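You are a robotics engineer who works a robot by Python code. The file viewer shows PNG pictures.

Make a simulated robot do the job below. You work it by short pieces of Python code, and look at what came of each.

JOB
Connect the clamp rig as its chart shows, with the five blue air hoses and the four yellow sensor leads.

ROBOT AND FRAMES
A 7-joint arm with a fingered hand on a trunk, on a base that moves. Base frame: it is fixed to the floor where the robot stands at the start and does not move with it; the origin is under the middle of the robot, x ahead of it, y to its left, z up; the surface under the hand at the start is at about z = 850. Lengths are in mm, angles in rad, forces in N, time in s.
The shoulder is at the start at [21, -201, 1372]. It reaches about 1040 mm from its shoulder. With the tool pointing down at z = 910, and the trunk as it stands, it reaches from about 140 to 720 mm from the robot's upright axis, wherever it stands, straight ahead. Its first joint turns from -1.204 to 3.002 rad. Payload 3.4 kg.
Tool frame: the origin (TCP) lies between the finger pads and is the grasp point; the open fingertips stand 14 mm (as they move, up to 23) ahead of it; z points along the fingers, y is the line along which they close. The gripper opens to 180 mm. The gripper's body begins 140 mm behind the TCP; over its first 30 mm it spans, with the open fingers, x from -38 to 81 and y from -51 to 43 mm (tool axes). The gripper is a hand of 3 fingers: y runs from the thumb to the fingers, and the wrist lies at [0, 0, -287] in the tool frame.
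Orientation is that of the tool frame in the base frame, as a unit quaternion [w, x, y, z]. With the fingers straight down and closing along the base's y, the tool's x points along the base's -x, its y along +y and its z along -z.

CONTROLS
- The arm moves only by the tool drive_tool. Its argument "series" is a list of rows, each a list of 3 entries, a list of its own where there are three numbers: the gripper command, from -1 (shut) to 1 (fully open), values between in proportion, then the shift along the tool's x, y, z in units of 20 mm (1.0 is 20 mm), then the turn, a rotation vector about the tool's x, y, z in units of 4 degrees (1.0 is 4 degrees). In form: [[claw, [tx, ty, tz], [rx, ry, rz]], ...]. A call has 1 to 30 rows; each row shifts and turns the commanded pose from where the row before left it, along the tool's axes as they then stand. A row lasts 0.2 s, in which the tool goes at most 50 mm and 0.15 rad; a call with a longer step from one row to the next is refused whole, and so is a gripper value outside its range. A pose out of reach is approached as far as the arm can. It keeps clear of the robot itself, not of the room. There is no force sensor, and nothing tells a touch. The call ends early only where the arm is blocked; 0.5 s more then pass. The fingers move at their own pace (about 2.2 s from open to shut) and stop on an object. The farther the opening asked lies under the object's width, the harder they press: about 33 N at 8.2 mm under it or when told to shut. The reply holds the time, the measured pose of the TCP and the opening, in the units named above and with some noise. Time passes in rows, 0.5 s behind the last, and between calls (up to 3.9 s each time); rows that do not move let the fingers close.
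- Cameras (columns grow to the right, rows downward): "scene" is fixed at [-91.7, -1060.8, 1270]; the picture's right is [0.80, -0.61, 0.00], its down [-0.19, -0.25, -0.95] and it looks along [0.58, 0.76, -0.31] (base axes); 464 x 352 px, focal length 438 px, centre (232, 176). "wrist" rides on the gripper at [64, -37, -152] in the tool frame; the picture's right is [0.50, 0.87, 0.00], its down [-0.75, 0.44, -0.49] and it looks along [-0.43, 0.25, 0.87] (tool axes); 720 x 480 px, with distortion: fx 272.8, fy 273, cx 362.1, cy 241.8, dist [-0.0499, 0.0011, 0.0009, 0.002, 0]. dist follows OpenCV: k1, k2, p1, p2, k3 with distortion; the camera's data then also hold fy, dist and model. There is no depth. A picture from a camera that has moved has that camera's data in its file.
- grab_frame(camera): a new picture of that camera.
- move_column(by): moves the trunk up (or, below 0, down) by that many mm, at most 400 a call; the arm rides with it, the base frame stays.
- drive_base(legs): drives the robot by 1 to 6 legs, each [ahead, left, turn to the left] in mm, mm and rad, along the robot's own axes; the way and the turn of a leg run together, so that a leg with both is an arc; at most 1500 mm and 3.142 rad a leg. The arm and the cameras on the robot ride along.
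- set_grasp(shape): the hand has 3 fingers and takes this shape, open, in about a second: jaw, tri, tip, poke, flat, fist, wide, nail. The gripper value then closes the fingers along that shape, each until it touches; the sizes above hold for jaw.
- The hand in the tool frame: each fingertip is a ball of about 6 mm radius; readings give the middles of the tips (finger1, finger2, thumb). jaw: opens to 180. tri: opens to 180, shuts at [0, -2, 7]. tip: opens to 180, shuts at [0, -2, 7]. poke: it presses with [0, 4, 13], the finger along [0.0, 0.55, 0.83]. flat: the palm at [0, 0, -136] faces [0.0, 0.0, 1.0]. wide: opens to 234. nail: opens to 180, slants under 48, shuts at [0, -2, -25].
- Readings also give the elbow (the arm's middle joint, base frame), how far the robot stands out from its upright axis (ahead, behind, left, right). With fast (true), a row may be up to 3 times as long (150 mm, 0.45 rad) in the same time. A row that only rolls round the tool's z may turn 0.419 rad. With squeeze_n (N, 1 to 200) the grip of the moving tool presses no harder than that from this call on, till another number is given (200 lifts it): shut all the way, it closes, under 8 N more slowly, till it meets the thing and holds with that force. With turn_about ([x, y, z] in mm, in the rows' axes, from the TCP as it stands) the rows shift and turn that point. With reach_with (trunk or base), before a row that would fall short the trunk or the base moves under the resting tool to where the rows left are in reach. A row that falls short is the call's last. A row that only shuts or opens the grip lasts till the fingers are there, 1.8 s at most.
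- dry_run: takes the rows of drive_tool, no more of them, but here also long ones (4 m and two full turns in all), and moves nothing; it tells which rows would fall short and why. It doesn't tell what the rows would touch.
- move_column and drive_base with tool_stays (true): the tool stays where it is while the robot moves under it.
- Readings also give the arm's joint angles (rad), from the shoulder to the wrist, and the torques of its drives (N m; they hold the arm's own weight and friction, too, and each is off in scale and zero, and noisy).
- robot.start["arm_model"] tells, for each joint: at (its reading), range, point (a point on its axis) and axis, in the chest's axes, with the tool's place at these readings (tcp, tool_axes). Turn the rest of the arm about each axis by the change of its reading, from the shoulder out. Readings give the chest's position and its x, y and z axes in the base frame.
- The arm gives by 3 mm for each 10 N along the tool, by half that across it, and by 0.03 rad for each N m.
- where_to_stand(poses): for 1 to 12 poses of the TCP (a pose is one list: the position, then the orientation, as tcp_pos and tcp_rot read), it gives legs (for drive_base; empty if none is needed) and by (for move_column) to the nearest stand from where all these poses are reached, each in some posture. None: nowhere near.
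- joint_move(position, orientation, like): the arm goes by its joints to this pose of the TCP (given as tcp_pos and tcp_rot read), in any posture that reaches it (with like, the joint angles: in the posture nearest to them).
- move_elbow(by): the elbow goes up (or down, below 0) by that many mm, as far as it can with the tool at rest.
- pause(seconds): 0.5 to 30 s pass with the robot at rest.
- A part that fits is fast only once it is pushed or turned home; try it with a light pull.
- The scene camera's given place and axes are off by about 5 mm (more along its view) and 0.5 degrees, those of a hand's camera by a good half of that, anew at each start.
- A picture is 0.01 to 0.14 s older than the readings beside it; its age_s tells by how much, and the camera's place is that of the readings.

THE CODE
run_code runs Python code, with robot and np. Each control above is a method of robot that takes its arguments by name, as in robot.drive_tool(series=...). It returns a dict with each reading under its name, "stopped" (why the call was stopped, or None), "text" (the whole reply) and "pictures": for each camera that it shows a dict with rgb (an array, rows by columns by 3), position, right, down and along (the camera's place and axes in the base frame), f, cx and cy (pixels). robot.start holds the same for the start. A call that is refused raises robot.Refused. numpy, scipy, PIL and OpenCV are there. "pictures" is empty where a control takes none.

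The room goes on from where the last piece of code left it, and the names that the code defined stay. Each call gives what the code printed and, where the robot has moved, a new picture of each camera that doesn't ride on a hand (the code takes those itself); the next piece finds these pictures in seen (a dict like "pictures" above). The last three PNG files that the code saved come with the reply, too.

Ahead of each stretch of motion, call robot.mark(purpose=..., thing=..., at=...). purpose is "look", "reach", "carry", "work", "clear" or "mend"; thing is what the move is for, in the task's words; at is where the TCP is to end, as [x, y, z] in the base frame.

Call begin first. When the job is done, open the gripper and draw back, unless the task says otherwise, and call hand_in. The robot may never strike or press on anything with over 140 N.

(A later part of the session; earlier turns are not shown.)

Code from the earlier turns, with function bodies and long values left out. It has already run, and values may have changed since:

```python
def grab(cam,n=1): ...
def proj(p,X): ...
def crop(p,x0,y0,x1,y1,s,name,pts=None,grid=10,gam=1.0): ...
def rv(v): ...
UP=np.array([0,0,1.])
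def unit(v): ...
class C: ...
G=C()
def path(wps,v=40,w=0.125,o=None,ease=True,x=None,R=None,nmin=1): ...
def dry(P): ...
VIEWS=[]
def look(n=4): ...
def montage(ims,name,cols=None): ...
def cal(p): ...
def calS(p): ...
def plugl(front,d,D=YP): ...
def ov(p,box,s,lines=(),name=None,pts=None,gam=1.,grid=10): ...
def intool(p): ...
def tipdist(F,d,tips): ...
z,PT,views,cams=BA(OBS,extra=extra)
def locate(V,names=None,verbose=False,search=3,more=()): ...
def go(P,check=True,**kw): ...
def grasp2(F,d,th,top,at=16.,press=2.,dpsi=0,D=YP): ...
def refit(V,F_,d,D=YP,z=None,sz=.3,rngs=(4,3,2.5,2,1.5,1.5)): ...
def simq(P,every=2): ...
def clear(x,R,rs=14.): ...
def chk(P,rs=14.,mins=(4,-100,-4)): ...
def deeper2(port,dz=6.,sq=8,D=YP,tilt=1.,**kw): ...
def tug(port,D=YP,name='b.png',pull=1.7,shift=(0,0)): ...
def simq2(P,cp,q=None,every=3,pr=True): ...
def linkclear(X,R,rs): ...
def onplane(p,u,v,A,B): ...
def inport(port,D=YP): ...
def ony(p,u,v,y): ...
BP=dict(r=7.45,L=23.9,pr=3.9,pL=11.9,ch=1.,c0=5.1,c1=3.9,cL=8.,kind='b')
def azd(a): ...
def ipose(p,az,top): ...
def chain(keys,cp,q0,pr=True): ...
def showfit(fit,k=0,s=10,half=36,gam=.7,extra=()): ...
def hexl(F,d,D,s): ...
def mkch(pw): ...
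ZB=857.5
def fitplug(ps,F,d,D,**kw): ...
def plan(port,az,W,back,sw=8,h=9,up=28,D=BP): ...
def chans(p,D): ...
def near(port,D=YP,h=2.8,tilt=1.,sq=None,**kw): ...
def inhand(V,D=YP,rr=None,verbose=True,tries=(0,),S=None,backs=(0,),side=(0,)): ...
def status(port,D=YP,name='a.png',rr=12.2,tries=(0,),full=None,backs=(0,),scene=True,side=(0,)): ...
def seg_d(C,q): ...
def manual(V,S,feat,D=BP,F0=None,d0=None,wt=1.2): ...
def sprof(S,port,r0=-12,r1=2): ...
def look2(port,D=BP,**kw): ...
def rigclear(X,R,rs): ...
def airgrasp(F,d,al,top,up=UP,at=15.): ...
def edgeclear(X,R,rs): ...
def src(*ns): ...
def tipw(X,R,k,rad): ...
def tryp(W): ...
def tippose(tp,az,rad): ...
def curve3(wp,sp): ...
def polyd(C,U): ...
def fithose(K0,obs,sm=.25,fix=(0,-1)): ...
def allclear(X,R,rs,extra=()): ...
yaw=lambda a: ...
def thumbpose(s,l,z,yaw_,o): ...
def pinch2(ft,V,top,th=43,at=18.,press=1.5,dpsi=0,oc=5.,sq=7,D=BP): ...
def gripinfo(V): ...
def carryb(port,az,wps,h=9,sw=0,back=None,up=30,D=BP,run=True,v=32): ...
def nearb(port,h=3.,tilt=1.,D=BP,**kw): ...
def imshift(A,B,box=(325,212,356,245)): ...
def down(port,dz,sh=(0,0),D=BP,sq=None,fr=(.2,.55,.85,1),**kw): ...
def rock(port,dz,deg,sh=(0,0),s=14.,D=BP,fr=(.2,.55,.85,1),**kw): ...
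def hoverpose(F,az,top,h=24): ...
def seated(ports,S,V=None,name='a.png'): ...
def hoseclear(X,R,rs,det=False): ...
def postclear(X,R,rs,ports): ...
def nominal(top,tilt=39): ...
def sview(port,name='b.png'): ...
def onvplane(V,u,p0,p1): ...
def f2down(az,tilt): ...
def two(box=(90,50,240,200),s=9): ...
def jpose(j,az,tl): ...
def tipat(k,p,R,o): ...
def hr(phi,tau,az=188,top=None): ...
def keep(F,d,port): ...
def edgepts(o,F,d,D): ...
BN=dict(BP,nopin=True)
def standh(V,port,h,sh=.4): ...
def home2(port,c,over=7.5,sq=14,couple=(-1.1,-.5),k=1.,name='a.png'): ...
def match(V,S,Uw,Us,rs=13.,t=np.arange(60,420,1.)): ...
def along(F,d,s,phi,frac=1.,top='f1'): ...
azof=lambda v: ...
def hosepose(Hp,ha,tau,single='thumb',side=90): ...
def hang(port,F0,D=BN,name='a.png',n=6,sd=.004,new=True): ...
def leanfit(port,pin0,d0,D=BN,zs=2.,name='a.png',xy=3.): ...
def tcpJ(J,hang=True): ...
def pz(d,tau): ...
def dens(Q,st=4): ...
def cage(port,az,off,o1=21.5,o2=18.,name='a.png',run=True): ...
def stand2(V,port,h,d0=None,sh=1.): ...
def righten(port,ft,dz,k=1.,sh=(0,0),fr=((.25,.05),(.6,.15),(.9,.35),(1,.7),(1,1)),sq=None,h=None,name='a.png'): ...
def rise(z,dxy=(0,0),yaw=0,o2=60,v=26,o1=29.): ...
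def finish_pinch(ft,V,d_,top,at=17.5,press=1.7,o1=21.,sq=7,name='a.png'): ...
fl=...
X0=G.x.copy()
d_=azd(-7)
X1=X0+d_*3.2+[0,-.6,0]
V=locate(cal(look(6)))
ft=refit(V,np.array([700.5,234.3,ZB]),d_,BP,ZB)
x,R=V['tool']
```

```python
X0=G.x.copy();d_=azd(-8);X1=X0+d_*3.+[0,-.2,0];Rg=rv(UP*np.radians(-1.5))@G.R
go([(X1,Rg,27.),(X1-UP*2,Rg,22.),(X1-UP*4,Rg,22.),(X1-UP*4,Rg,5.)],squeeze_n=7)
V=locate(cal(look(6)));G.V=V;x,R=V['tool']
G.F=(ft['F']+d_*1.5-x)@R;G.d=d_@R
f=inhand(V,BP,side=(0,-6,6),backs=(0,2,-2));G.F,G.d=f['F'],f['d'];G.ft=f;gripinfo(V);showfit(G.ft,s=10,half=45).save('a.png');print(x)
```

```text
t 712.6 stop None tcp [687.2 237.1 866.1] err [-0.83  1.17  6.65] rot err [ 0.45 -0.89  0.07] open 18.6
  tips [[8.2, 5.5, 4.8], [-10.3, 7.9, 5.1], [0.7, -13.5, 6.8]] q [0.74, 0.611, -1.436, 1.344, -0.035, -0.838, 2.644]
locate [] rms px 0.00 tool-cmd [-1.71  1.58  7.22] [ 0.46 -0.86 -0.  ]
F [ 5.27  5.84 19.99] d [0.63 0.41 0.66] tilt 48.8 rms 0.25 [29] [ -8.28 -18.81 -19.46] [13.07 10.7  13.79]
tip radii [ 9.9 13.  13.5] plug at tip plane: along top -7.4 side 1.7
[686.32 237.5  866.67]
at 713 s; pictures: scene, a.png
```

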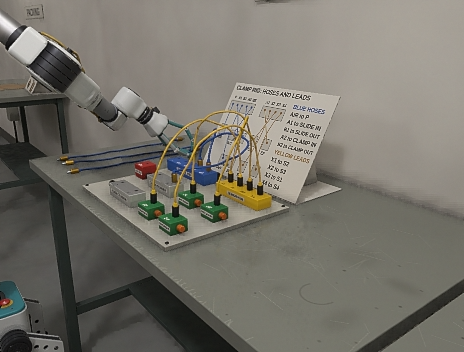

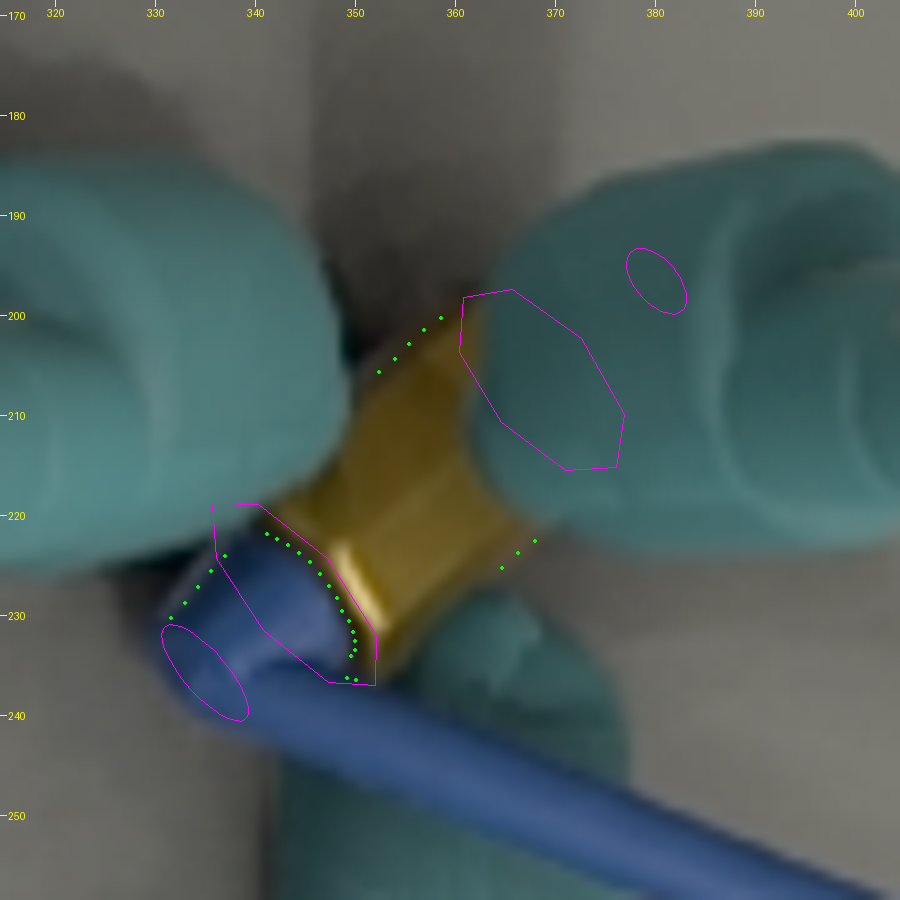

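```python
G.d=unit(azd(-8)@G.V['tool'][1])
X0=G.x.copy();P=[(X0+[.1*h,0,h],G.R,5.) for h in(5,13,24)]
P+=path([((610,245,930),hr(-8,-38,-8)),((460,228,950),hr(-8,-12,-8)),((345,140,962),hr(-10,14,-10)),((335,62,965),hr(-12,28,-12)),((372,22,962),hr(-12,35,-12))],v=34,w=.13,o=5.,x=P[-1][0])
chk(P,13);simq(P,3)
for x,R,o in P[3::2]:print(x.round(),round(np.linalg.norm((x-PT['B2'])[:2])),rigclear(x,R,13).min(),hoseclear(x,R,13)['h1'],postclear(x,R,13,['A2','B2','CI']))
```

```text
rows 20 min clearance chart/rig/table [103.54  45.41  -1.98] [ 0 19  0]
every row is in reach
0 [ 0.73  0.61 -1.42  1.33 -0.01 -0.82  2.61] 0.0 0.0 [ 208.   67. 1191.] [ 481.  267. 1060.]
3 [ 0.73  0.65 -1.36  1.46  0.06 -0.92  2.52] 0.0 0.0 [ 202.   52. 1198.] [ 475.  269. 1095.]
6 [ 0.73  0.8  -1.32  1.84  0.33 -1.18  2.41] 0.0 0.0 [ 181.    6. 1226.] [ 429.  267. 1171.]
9 [ 0.76  0.93 -1.27  2.06  0.69 -1.37  2.33] 0.0 0.0 [ 164.  -28. 1256.] [ 405.  246. 1221.]
12 [ 0.78  1.06 -1.21  2.16  1.07 -1.47  2.26] 0.0 0.0 [ 139.  -60. 1292.] [ 395.  199. 1244.]
15 [ 0.82  1.17 -1.18  2.01  1.44 -1.57  2.03] 0.0 0.0 [ 121.  -81. 1323.] [ 425.  108. 1237.]
18 [ 0.94  1.05 -1.22  1.5   1.63 -1.8   1.69] 0.0 0.0 [ 162.  -58. 1316.] [ 509.    1. 1205.]
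19 [ 0.98  0.99 -1.26  1.36  1.63 -1.84  1.62] 0.0 0.0 [ 184.  -43. 1313.] [ 533.  -12. 1197.]
[677. 239. 894.] 331 83.6 [280, 225, 300, 245, 330] [221, 260, 328]
[620. 245. 927.] 322 100.6 [275, 229, 285, 264, 345] [226, 265, 313]
[557. 242. 939.] 314 106.1 [263, 236, 276, 280, 353] [232, 272, 299]
[490. 234. 947.] 313 102.0 [257, 246, 277, 291, 355] [242, 280, 288]
[429. 217. 953.] 317 96.6 [254, 261, 284, 292, 347] [252, 289, 277]
[369. 176. 959.] 312 83.0 [239, 256, 286, 274, 316] [240, 273, 252]
[341. 123. 963.] 292 70.4 [205, 220, 248, 231, 265] [207, 234, 211]
[336.  58. 965.] 258 68.2 [147, 170, 193, 175, 195] [162, 182, 145]
[372.  22. 962.] 209 51.6 [106, 121, 145, 120, 138] [112, 129, 103]
at 713 s; pictures: scene
```

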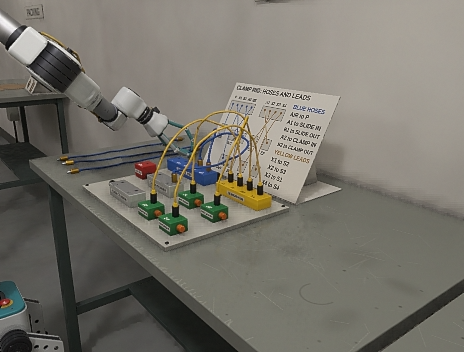

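```python
for az,tau in[(-10,35),(5,35),(5,43),(20,43)]:
    Rr=hr(az,tau,az);Q_=P+path([(PT['CO']+azd(az)*8+UP*27,Rr)],v=25,o=5.,x=P[-1][0],R=P[-1][1])
    print(az,tau,dry(Q_).split('\n')[0][:150],hoseclear(Q_[-1][0],Rr,13)['h1'],rigclear(Q_[-1][0],Rr,13),clear(Q_[-1][0],Rr,13)[0].round());simq(Q_,100)
```

```text
-10 35 every row is in reach [24, 42, 83, 42, 68] [ 7.4 36.6 83.4 41.4 55.8] 128.0
0 [ 0.73  0.61 -1.42  1.33 -0.01 -0.82  2.61] 0.0 0.0 [ 208.   67. 1191.] [ 481.  267. 1060.]
24 [ 1.12  0.63 -1.43  0.61  1.55 -1.81  1.19] 0.1 0.0 [ 278.   60. 1296.] [ 603.  -48. 1159.]
5 35 every row is in reach [30, 43, 83, 52, 98] [ 7.4 35.9 84.8 41.4 55.1] 126.0
0 [ 0.73  0.61 -1.42  1.33 -0.01 -0.82  2.61] 0.0 0.0 [ 208.   67. 1191.] [ 481.  267. 1060.]
24 [ 1.11  0.69 -1.48  0.83  1.49 -1.8   1.12] 0.0 0.0 [ 267.   42. 1299.] [ 605.   -3. 1159.]
5 43 would fall short: row 25 (row 25: the arm is stretched; short by 6.0 mm and 0.017 rad; the last pose is in reach with the trunk moved by -50.0 mm; wit [24, 44, 83, 35, 87] [ 6.6 27.5 85.  40.6 55.4] 86.0
0 [ 0.73  0.61 -1.42  1.33 -0.01 -0.82  2.61] 0.0 0.0 [ 208.   67. 1191.] [ 481.  267. 1060.]
24 [ 1.15  0.43 -1.65  0.35  1.56 -1.84  0.88] 7.3 1.3 [ 309.  129. 1284.] [ 625.    4. 1141.]
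20 43 every row is in reach [47, 49, 82, 56, 117] [ 6.6 29.6 82.3 40.6 52.3] 95.0
0 [ 0.73  0.61 -1.42  1.33 -0.01 -0.82  2.61] 0.0 0.0 [ 208.   67. 1191.] [ 481.  267. 1060.]
25 [ 1.13  0.55 -1.63  0.72  1.43 -1.84  0.9 ] 0.0 0.0 [ 292.   88. 1289.] [ 624.   52. 1134.]
at 713 s; pictures: scene
```

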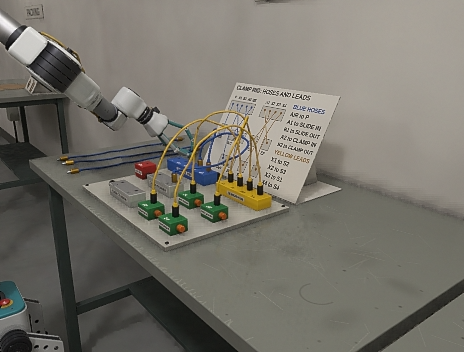

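```python
robot.mark(purpose='carry',thing=G.thing+' to CO',at=P[-1][0].tolist())
go(P)
V,S=two((100,70,270,210),8)
```

```text
t 717.2 stop None tcp [369.9  22.5 962.4] err [-2.1  0.5  0.4] rot err [ 0.34 -0.52 -0.06] open 12.2
  tips [[5.5, 1.4, 5.1], [-8.7, 9.0, 7.2], [0.0, -11.6, 7.0]] q [1.004, 1.012, -1.288, 1.414, 1.653, -1.82, 1.655]
at 717 s; pictures: scene, a.png, b.png
```

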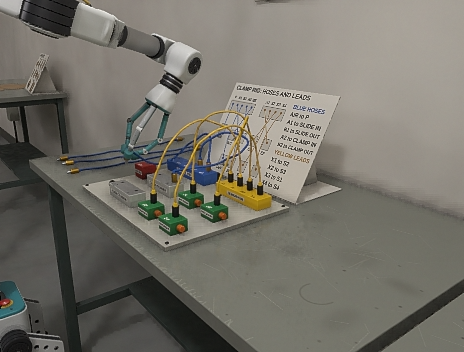

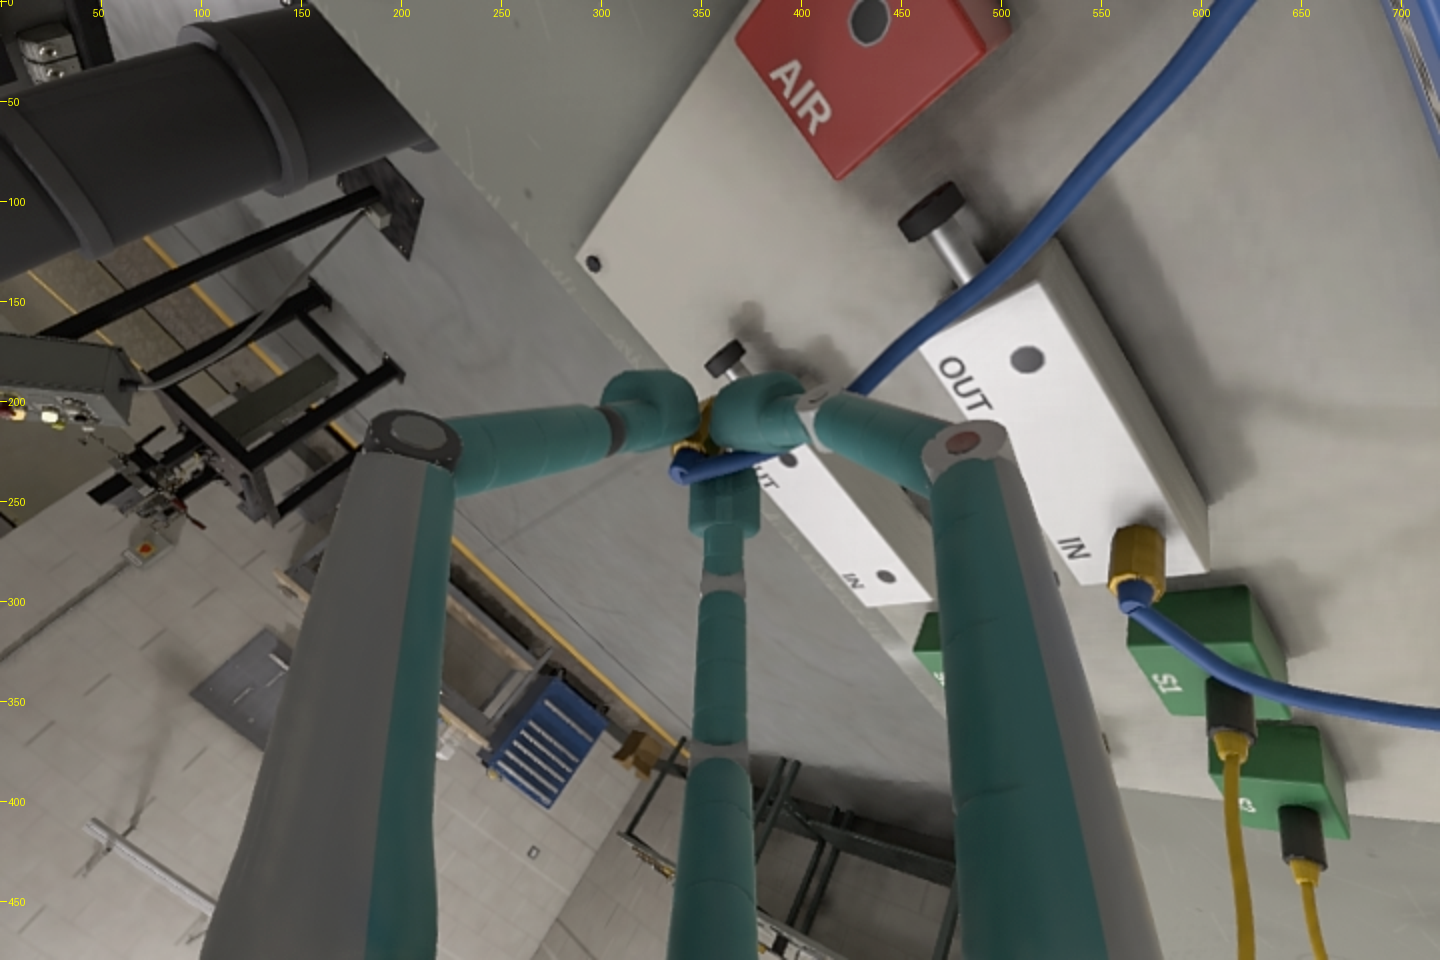

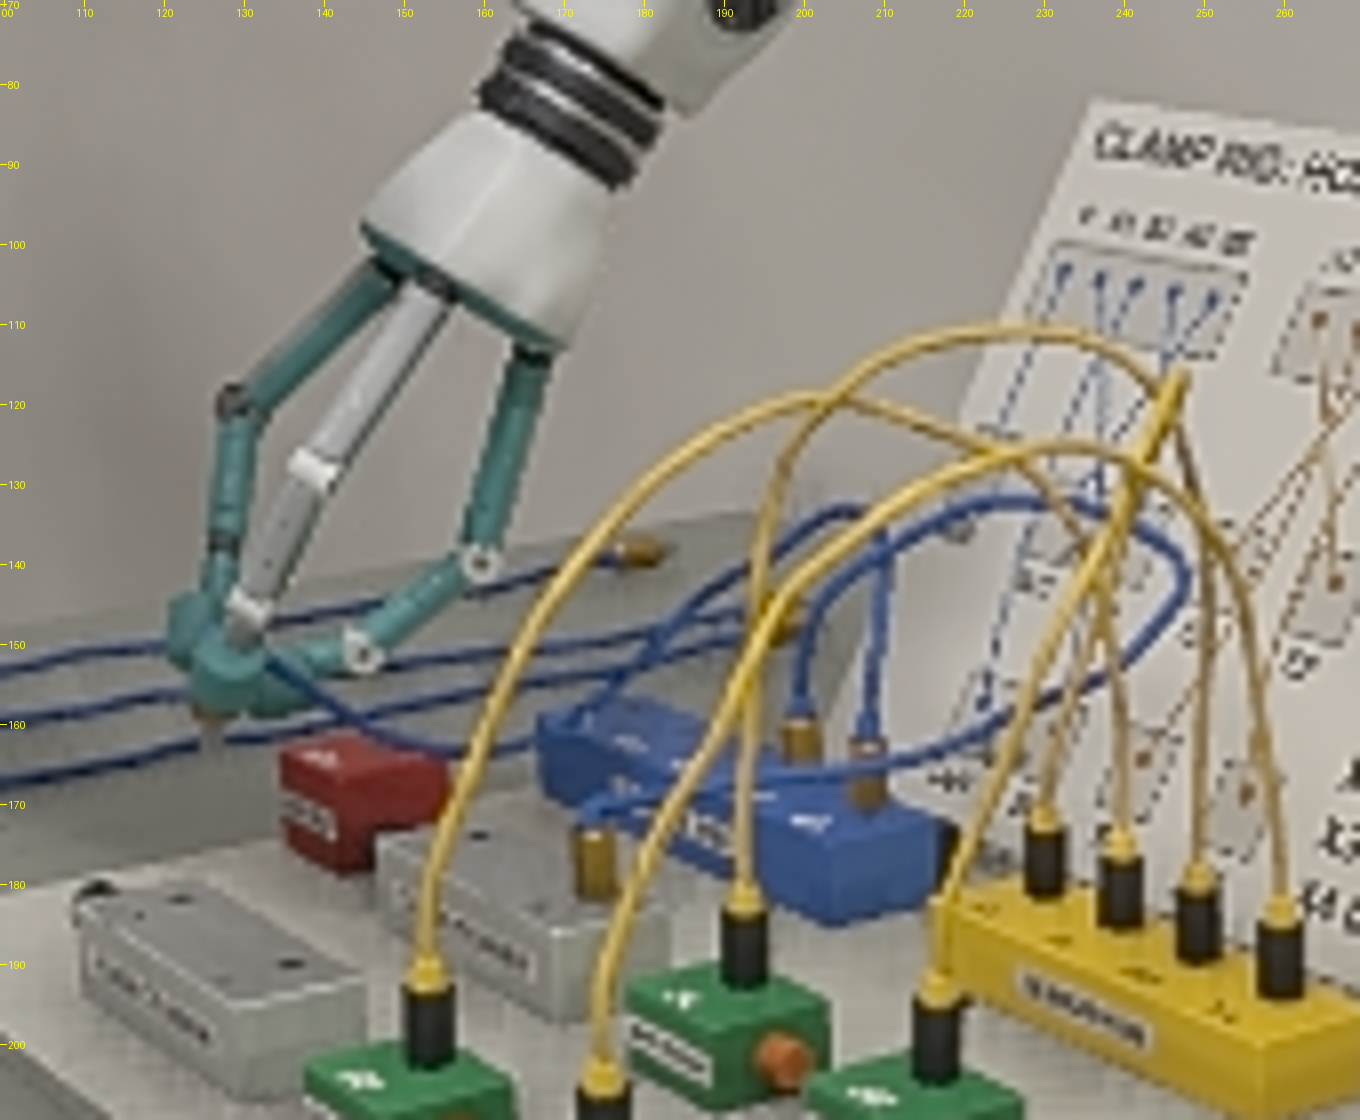

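```python
V=locate(V);G.V=V
f=inhand(V,BP,S=S,tries=(0,6,12),side=(0,-6,6),backs=(0,2));G.F,G.d=f['F'],f['d'];G.ft=f;gripinfo(V);x,R=V['tool'];print(R@G.d)
u=proj(S,x+R@G.F)[0]
montage([showfit(f,s=8,half=45),ov(S,(u[0]-15,u[1]-15,u[0]+15,u[1]+15),24,plugl(x+R@G.F,R@G.d,BP),gam=.7,grid=5)],'a.png')
Us=[(128,148),(133,152),(140,157),(147,161),(155,163),(162,163),(168,161.5),(173,157.5),(180,150),(187,144),(195,138.5),(201,134.5),(206,133)]
match(V,S,[(360,233),(385,228),(430,190),(460,165),(500,132),(540,88),(590,40),(618,2)],Us,rs=13.)
```

```text
locate ['SI', 'CO', 'SO'] rms px 0.12 tool-cmd [-2.76  1.96  0.67] [ 0.3  -0.4   0.03]
F [ 1.68  2.35 24.65] d [0.52 0.2  0.83] tilt 33.6 rms 0.36 [27, 33] [-14.5  -18.6  -18.32] [13.69 10.52 13.16]
tip radii [ 5.7 12.5 11.6] plug at tip plane: along top -8.9 side 3.1
[-0.01  0.1  -1.  ]
(360, 233) [([370.0, 18.0, 967.0], 4.1)]
(385, 228) [([379.0, 11.0, 957.0], 3.3)]
(430, 190) [([406.0, 13.0, 936.0], 10.1)]
(460, 165) [([424.0, 15.0, 926.0], 23.5)]
(500, 132) [([447.0, 18.0, 917.0], 42.5)]
(540, 88) [([469.0, 26.0, 912.0], 61.3)]
(590, 40) [([491.0, 32.0, 912.0], 76.8)]
(618, 2) [([502.0, 39.0, 914.0], 84.4)]
at 717 s; pictures: a.png
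```

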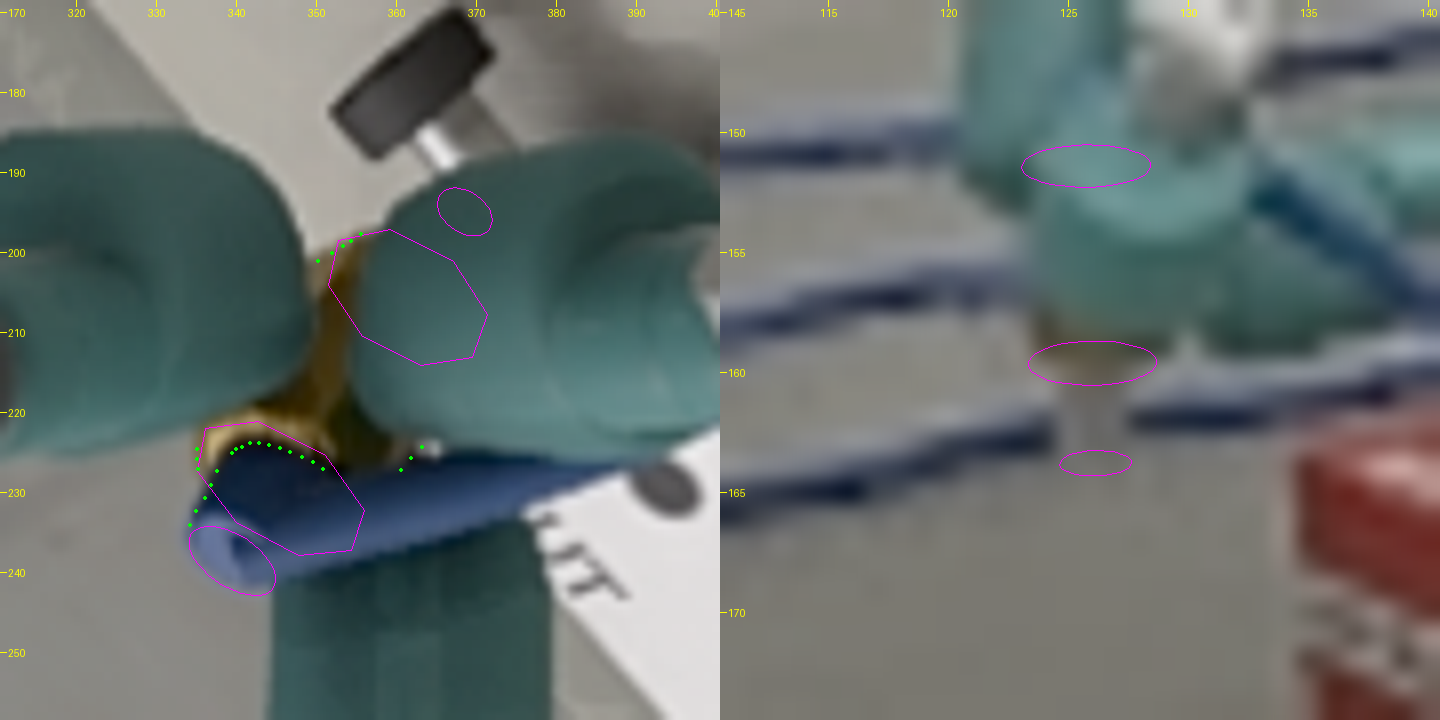

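```python
W=[((380,12,962),hr(35,34,35)),((410,-10,960),hr(75,34,75))]
carryb('CO',102,W,h=9,up=10,run=False,v=14)
simq(G.P,4);print([rigclear(x,R,13).min().round() for x,R,o in G.P],[min(hoseclear(x,R,13)['h1']) for x,R,o in G.P])
```

```text
rows 18 min clearance chart/rig/table [203.82  23.18  69.68] [ 1 17 17]
every row is in reach
0 [ 1.03  0.99 -1.33  1.39  1.63 -1.83  1.59] 0.0 0.0 [ 190.  -46. 1319.] [ 535.   -2. 1197.]
4 [ 1.12  0.97 -1.52  1.55  1.47 -1.83  1.3 ] 0.0 0.0 [ 202.  -41. 1330.] [ 528.   73. 1199.]
8 [ 1.19  1.   -1.69  1.74  1.25 -1.77  1.01] 0.0 0.0 [ 200.  -46. 1343.] [ 493.  126. 1200.]
12 [ 1.22  1.06 -1.83  1.91  0.96 -1.66  0.69] 0.0 0.0 [ 182.  -62. 1354.] [ 442.  147. 1198.]
16 [ 1.16  1.2  -1.92  2.06  0.57 -1.43  0.44] 0.0 0.0 [ 134.  -88. 1358.] [ 365.  138. 1187.]
17 [ 1.14  1.19 -1.91  2.04  0.56 -1.42  0.45] 0.0 0.0 [ 135.  -87. 1354.] [ 365.  138. 1179.]
[np.float64(52.0), np.float64(53.0), np.float64(53.0), np.float64(53.0), np.float64(52.0), np.float64(51.0), np.float64(50.0), np.float64(49.0), np.float64(47.0), np.float64(45.0), np.float64(44.0), np.float64(44.0), np.float64(43.0), np.float64(42.0), np.float64(40.0), np.float64(37.0), np.float64(32.0), np.float64(24.0)] [109, 112, 112, 108, 104, 101, 99, 95, 90, 85, 80, 76, 75, 75, 76, 75, 73, 72]
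at 717 s; pictures: scene
```

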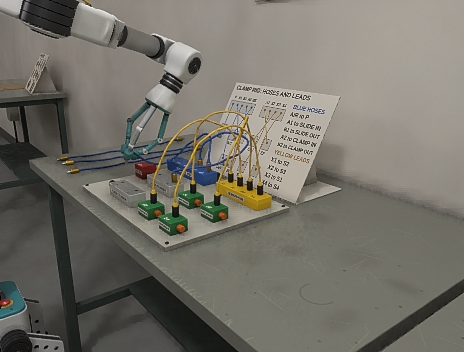

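```python
carryb('CO',102,W,h=9,up=10,run=True,v=14)
S=calS(grab('scene',16));crop(S,120,90,260,210,9,'c.png',grid=10,gam=.8)
```

```text
rows 18 min clearance chart/rig/table [203.82  23.18  69.68] [ 1 17 17]
every row is in reach
t 721.4 stop None tcp [425.1  -7.4 939.2] err [-1.85  0.86 -0.86] rot err [ 0.38 -0.7   0.07] open 12.6
  tips [[5.5, 1.4, 5.1], [-8.7, 9.0, 7.2], [0.0, -11.6, 7.0]] q [1.011, 1.194, -1.754, 2.061, 0.529, -1.463, 0.421]
locate ['SI', 'B1', 'SO', 'AIR'] rms px 0.24 tool-cmd [-1.56  2.14 -0.  ] [ 0.06 -0.72  0.19]
F [ 0.91  1.67 23.92] d [0.45 0.21 0.87] tilt 29.5 rms 0.26 [34, 58] [-14.39 -17.35 -17.87] [12.97 11.17 12.  ]
pin-port [-0.57  1.04 10.24] (wrist only [-0.2   0.62 10.09] ) dir [ 0.07 -0.05 -1.  ]
tip radii [ 5.7 12.5 11.6] plug at tip plane: along top -7.9 side 1.9
at 721 s; pictures: scene, a.png, b.png, c.png
```

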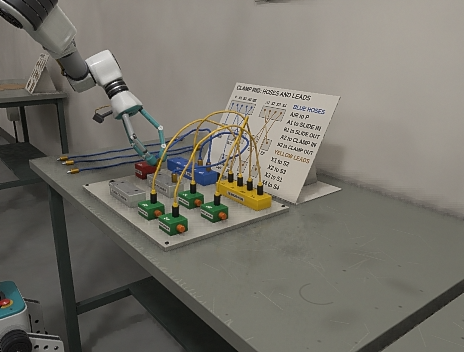

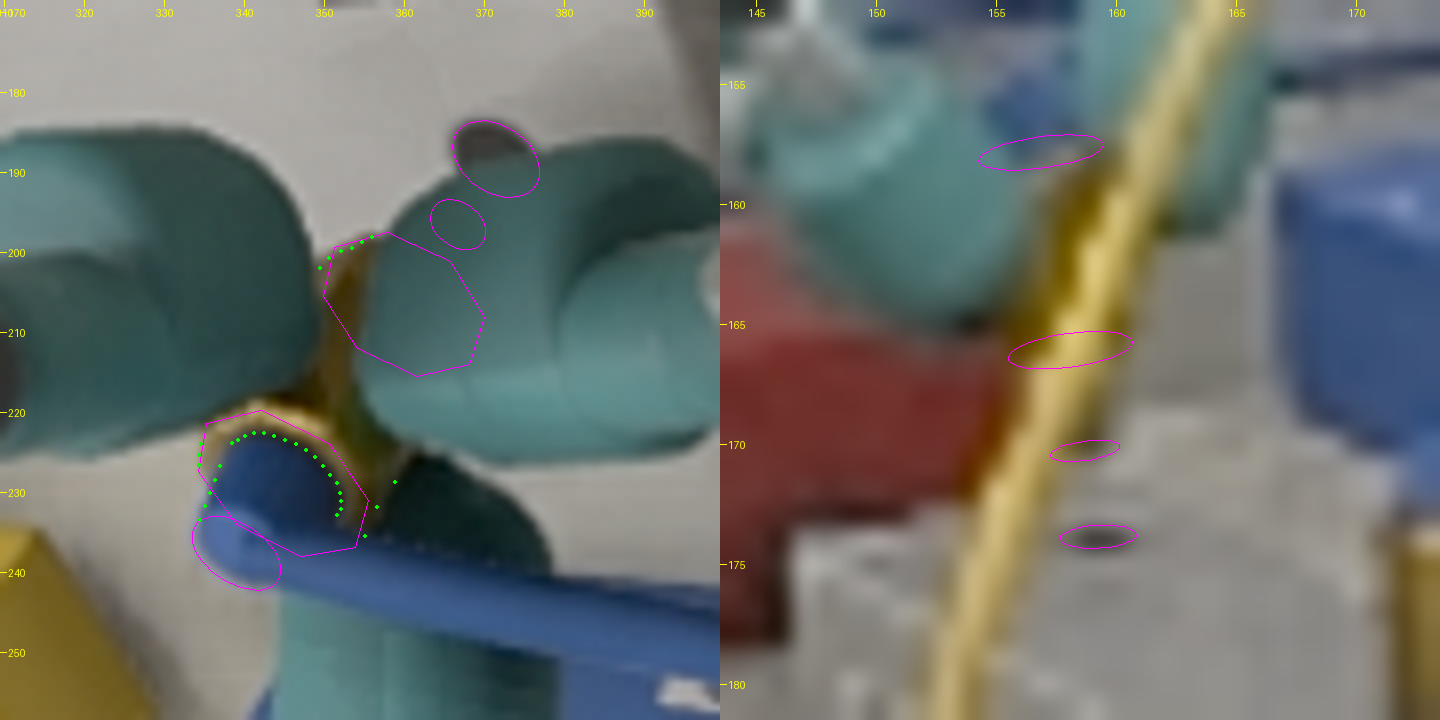

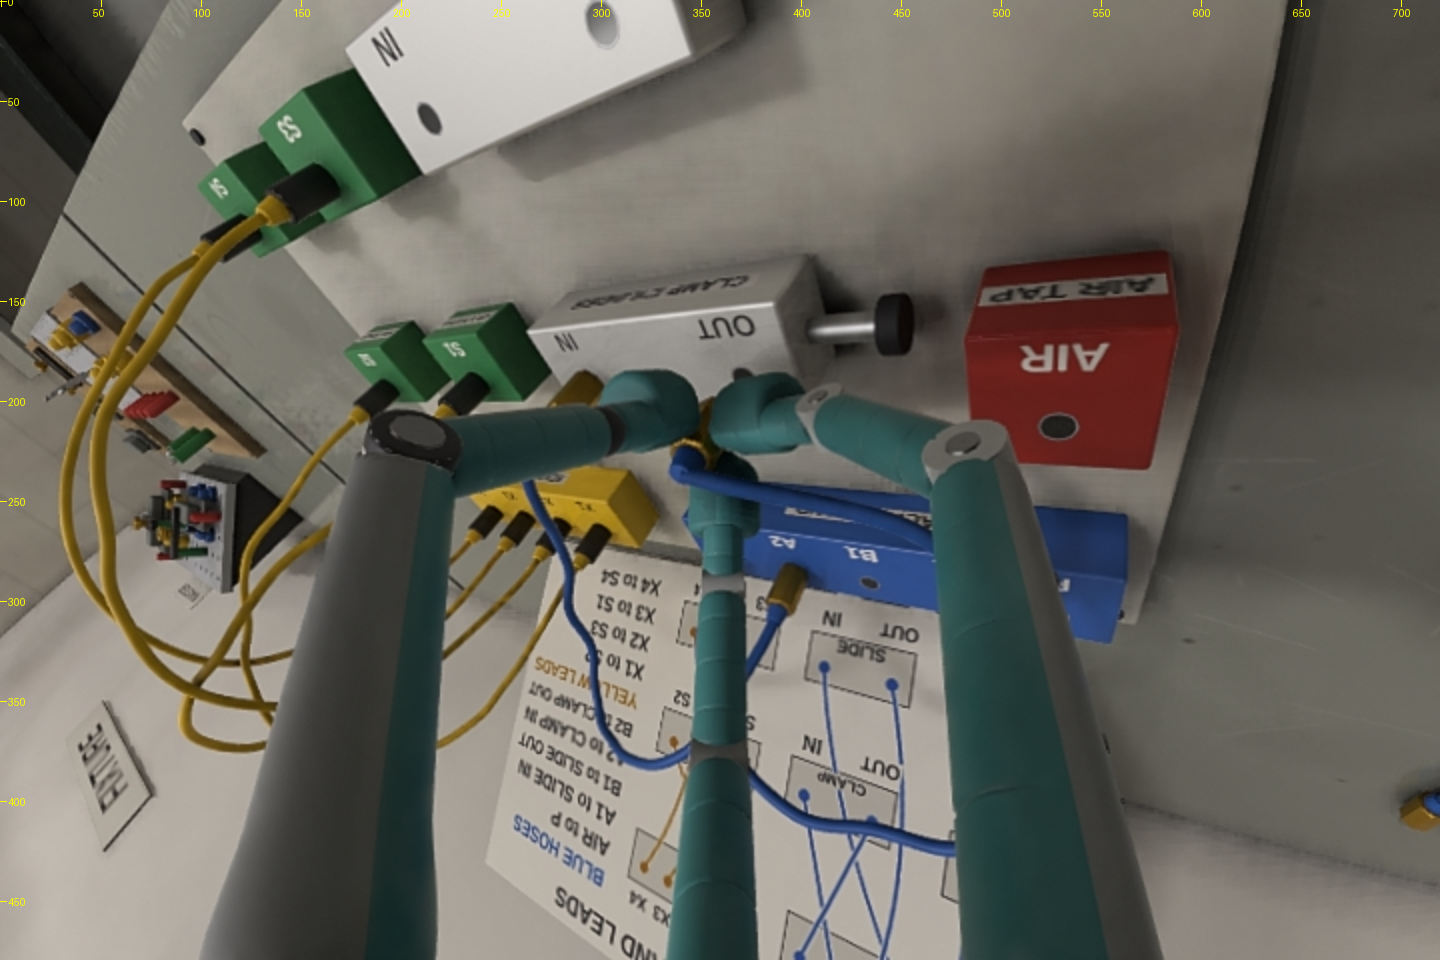

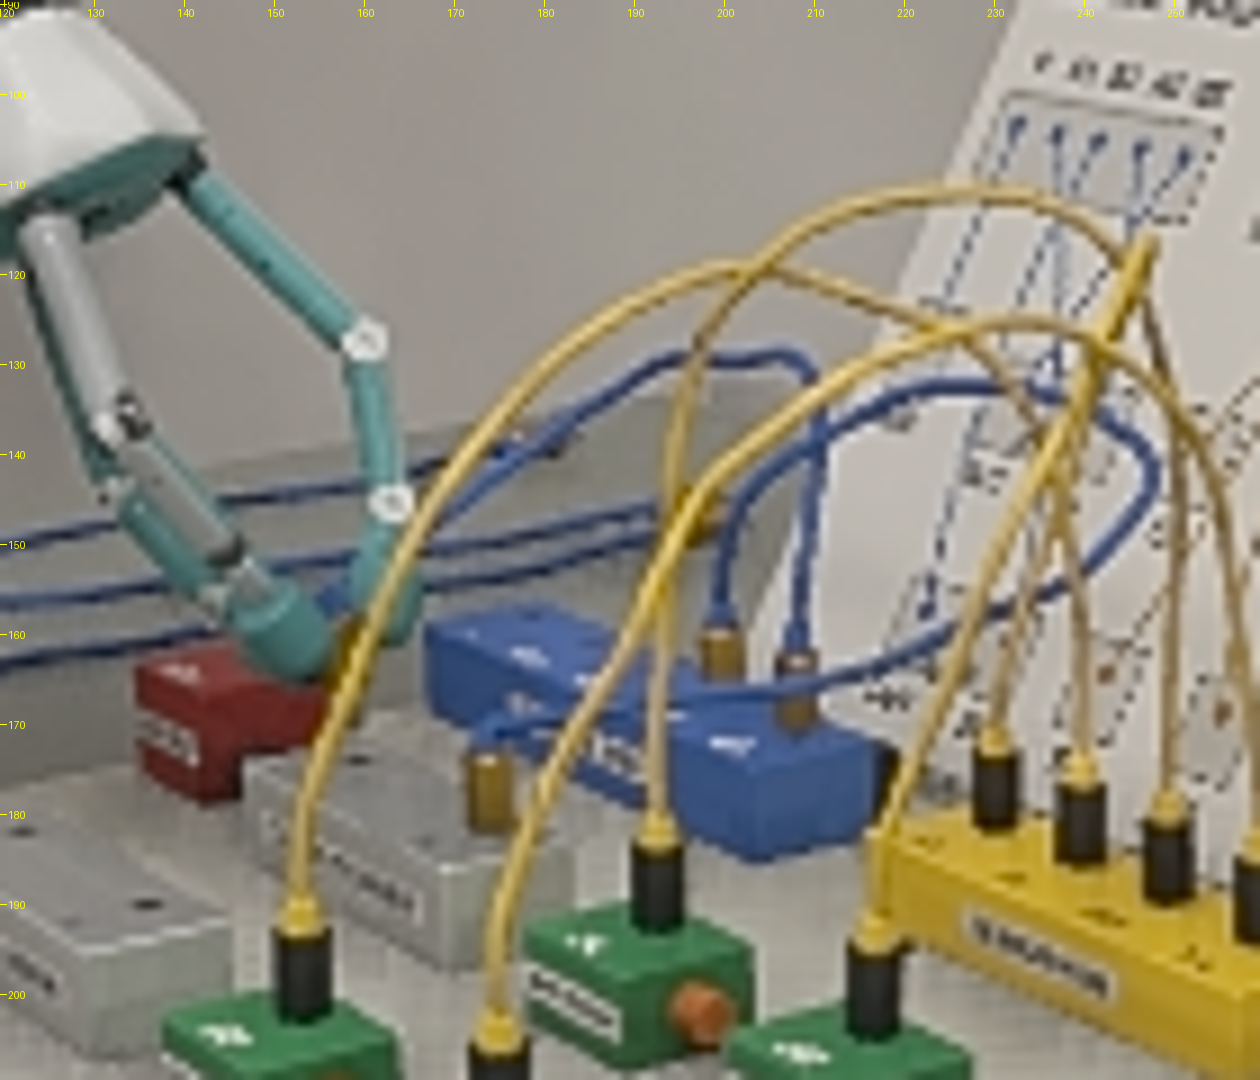

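```python
Va=V;Sa=G.S if False else None
Vb=G.V;print(imshift(Va,Vb))
Sa=f['M'][1][0]
rs=np.array([7.1+(6.2 if k=='f1' else 4.9) for k in('f1','f2','thumb')])
pr=lambda F,d:np.tile((tipdist(F,d,Vb['tips'])[1]-rs)/1.5,3)
for F0,d0 in((G.F,G.d),(f['F'],f['d'])):
    g=fitplug([intool(Vb),Sa],F0,d0,BP,rngs=(2,1.5,1.5,1.25),prior=pr,sp=3,sd=.12);x,R=Vb['tool'];print(g['F'],g['d'],g['n'],round(g['rms'],2),x+R@(g['F']+g['d']*12.2)-PT['CO'],R@g['d'])
montage([crop(v,325,190,375,250,12,None,gam=.6) for v in(Va,Vb)]+[showfit(g,1,s=30,half=12)],'a.png')
```

```text
[-0.84 -0.57]
[ 1.68  2.35 25.09] [0.5  0.22 0.84] [36, 30] 0.33 [-0.71  2.05  8.7 ] [ 0.04  0.01 -1.  ]
[ 1.73  2.41 25.15] [0.51 0.22 0.83] [36, 31] 0.33 [-0.7   2.12  8.62] [ 0.03  0.01 -1.  ]
at 721 s; pictures: none, as the robot has not moved
```

```python
Fm=(G.F+g['F'])/2;dm=unit(G.d+g['d']);keep(Fm,dm,'CO')
nearb('CO',3.,scene=False,D=BN);sview('CO')
```

```text
pin-port [-0.64  1.58  9.42] [ 0.05 -0.02 -1.  ]
t 723.1 stop None tcp [428.5 -10.1 932.9] err [-0.87  0.46 -1.27] rot err [ 0.08 -0.83  0.24] open 12.6
  tips [[5.5, 1.4, 5.1], [-8.7, 9.0, 7.2], [0.0, -11.6, 7.0]] q [1.023, 1.183, -1.744, 2.026, 0.599, -1.449, 0.365]
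locate ['SI', 'B1', 'SO', 'AIR'] rms px 0.11 tool-cmd [-2.61  2.   -0.37] [ 0.08 -0.87  0.23]
F [ 0.54  1.72 24.38] d [0.44 0.21 0.88] tilt 28.9 rms 0.31 [34] [-14.78 -17.57 -18.2 ] [13.34 11.17 12.18]
pin-port [-0.38 -1.19  3.24] (wrist only [-0.38 -1.19  3.24] ) dir [ 0.03 -0.04 -1.  ]
tip radii [ 5.7 12.5 11.6] plug at tip plane: along top -8.2 side 2.0
at 723 s; pictures: scene, a.png, b.png
```

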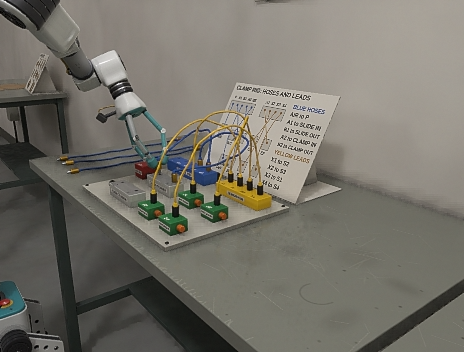

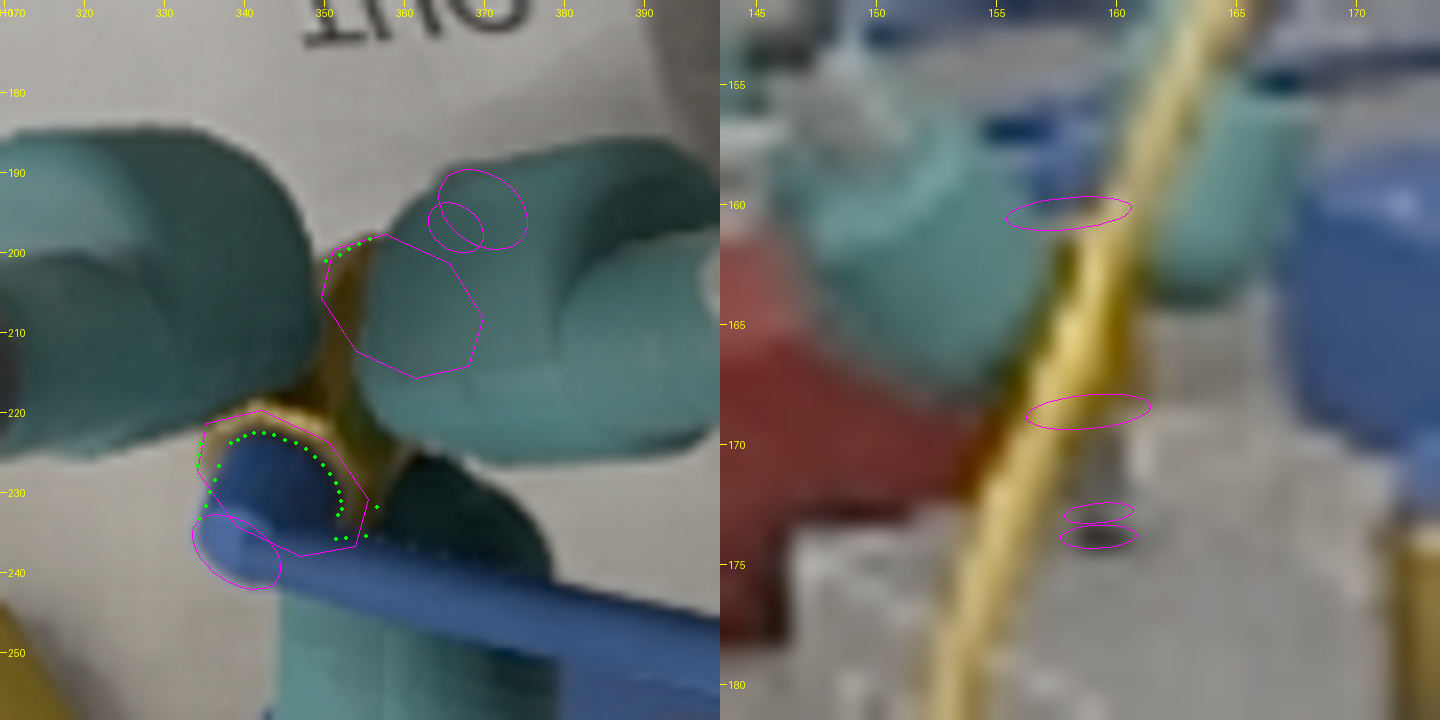

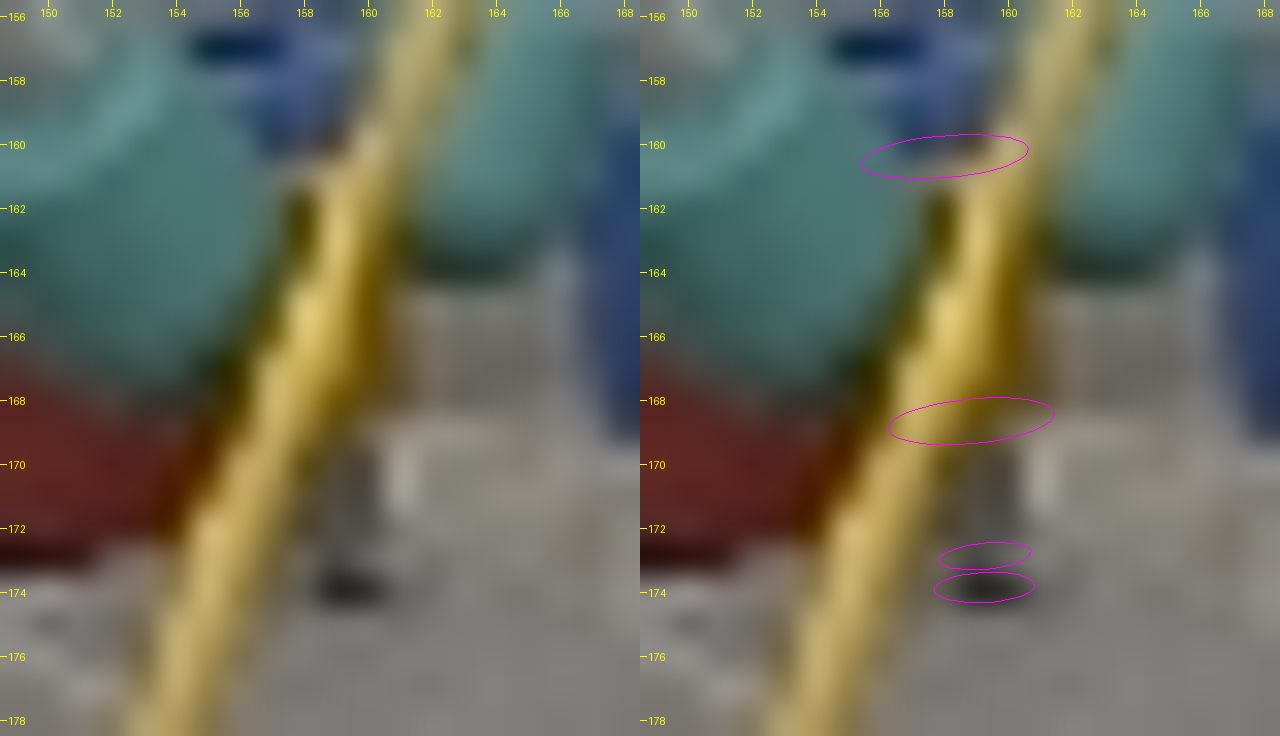

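```python
keep(Fm,dm,'CO')
down('CO',5.6,sh=(.8,-.2),D=BN,scene=False);inport('CO',BN)
```

```text
pin-port [-0.96 -0.13  2.65] [ 0.  0. -1.]
t 724.2 stop None tcp [429.7 -10.2 927.4] err [-0.47  0.56 -1.17] rot err [ 0.08 -0.83  0.24] open 12.7
  tips [[5.5, 1.4, 5.1], [-8.7, 9.0, 7.2], [0.0, -11.6, 7.0]] q [1.016, 1.175, -1.744, 2.012, 0.593, -1.44, 0.368]
locate ['SI', 'B1', 'SO', 'AIR'] rms px 0.10 tool-cmd [-2.35  2.65 -0.27] [ 0.08 -0.89  0.21]
F [ 0.59  1.46 23.95] d [0.44 0.2  0.87] tilt 29.3 rms 0.16 [32] [-14.27 -17.21 -17.7 ] [13.25 11.29 12.03]
pin-port [ 0.28 -0.62 -1.87] (wrist only [ 0.28 -0.62 -1.87] ) dir [ 0.02 -0.03 -1.  ]
tip radii [ 5.7 12.5 11.6] plug at tip plane: along top -8.2 side 1.9
deflection change [0.3 0.6 0.1] plug shift px [-0.4  0.4]
in port: pin [ 0.02 -0.05 -1.51] dir [ 0.02 -0.03 -1.  ] [32] 0.21 (array([-13.84, -16.78, -17.35]), array([12.75, 11.29, 11.78]))
at 724 s; pictures: scene, a.png, b.png
```

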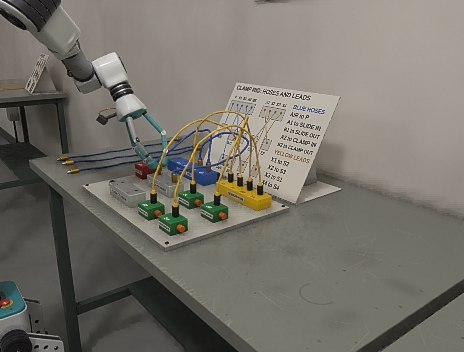

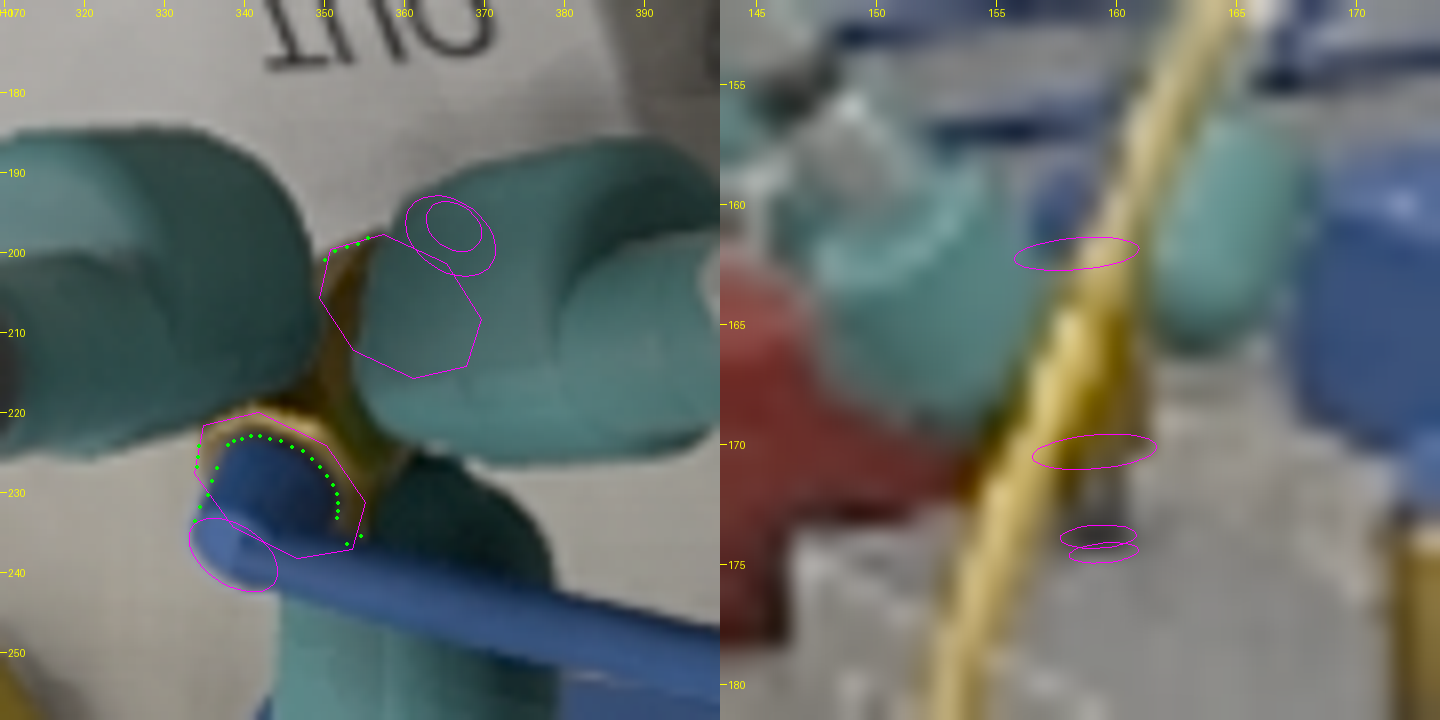

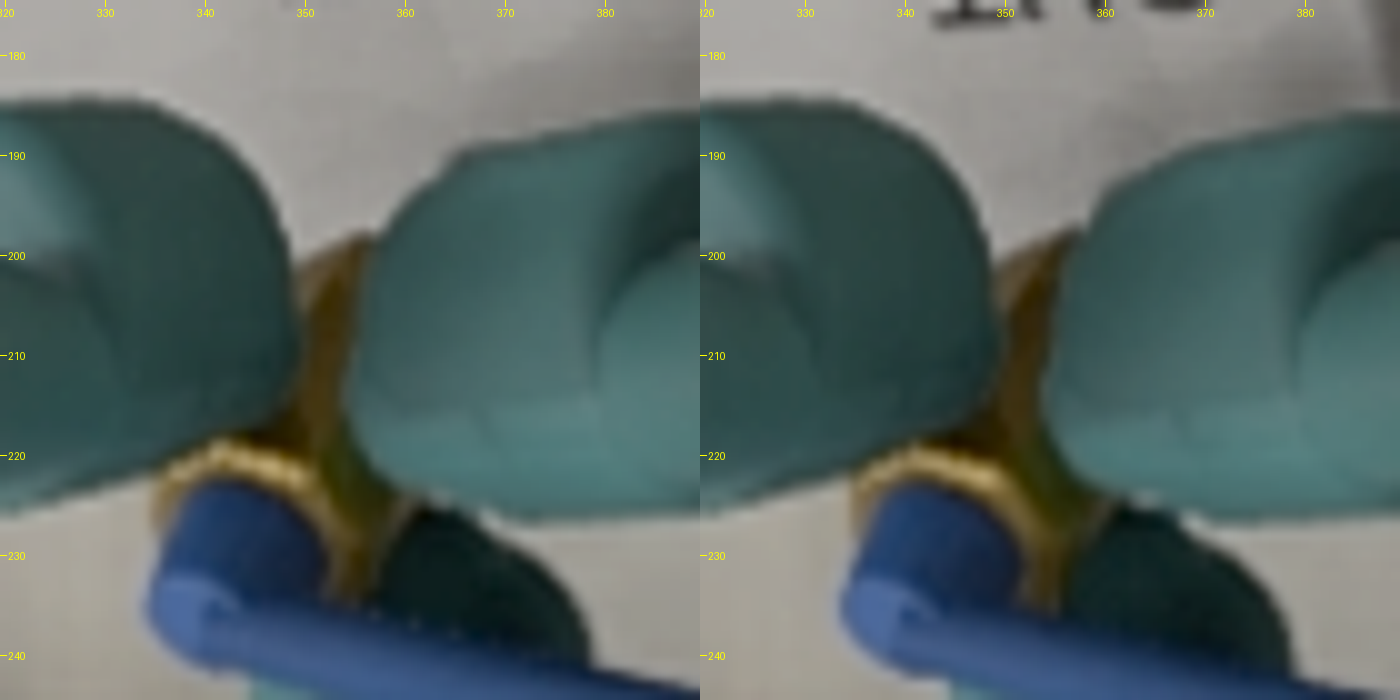

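```python
rock('CO',1.9,2,sh=(.2,-.6),D=BN,scene=False);inport('CO',BN)
```

```text
t 725.5 stop None tcp [429.2  -9.8 925. ] err [-1.26  1.78 -2.03] rot err [ 0.39 -0.66  0.21] open 12.0
  tips [[5.5, 1.4, 5.1], [-8.7, 9.0, 7.2], [0.0, -11.6, 7.0]] q [1.021, 1.187, -1.731, 2.005, 0.634, -1.408, 0.339]
locate ['SI', 'B1', 'SO', 'AIR'] rms px 0.10 tool-cmd [-2.48  2.57  0.18] [ 0.21 -0.74  0.2 ]
F [-0.57  0.7  23.92] d [0.4  0.18 0.9 ] tilt 26.2 rms 0.22 [32] [-14.31 -16.74 -17.21] [13.67 11.59 11.91]
pin-port [ 0.37 -2.15 -2.68] (wrist only [ 0.37 -2.15 -2.68] ) dir [ 0.02 -0.05 -1.  ]
tip radii [ 5.7 12.5 11.6] plug at tip plane: along top -8.4 side 1.7
deflection change [-0.1 -0.1  0.4] plug shift px [-0.3  0.3]
in port: pin [ 0.01 -0.01 -3.36] dir [ 0.    0.02 -1.  ] [32] 0.28 (array([-14.02, -17.07, -17.66]), array([13.42, 11.29, 12.15]))
at 726 s; pictures: scene, a.png, b.png
```

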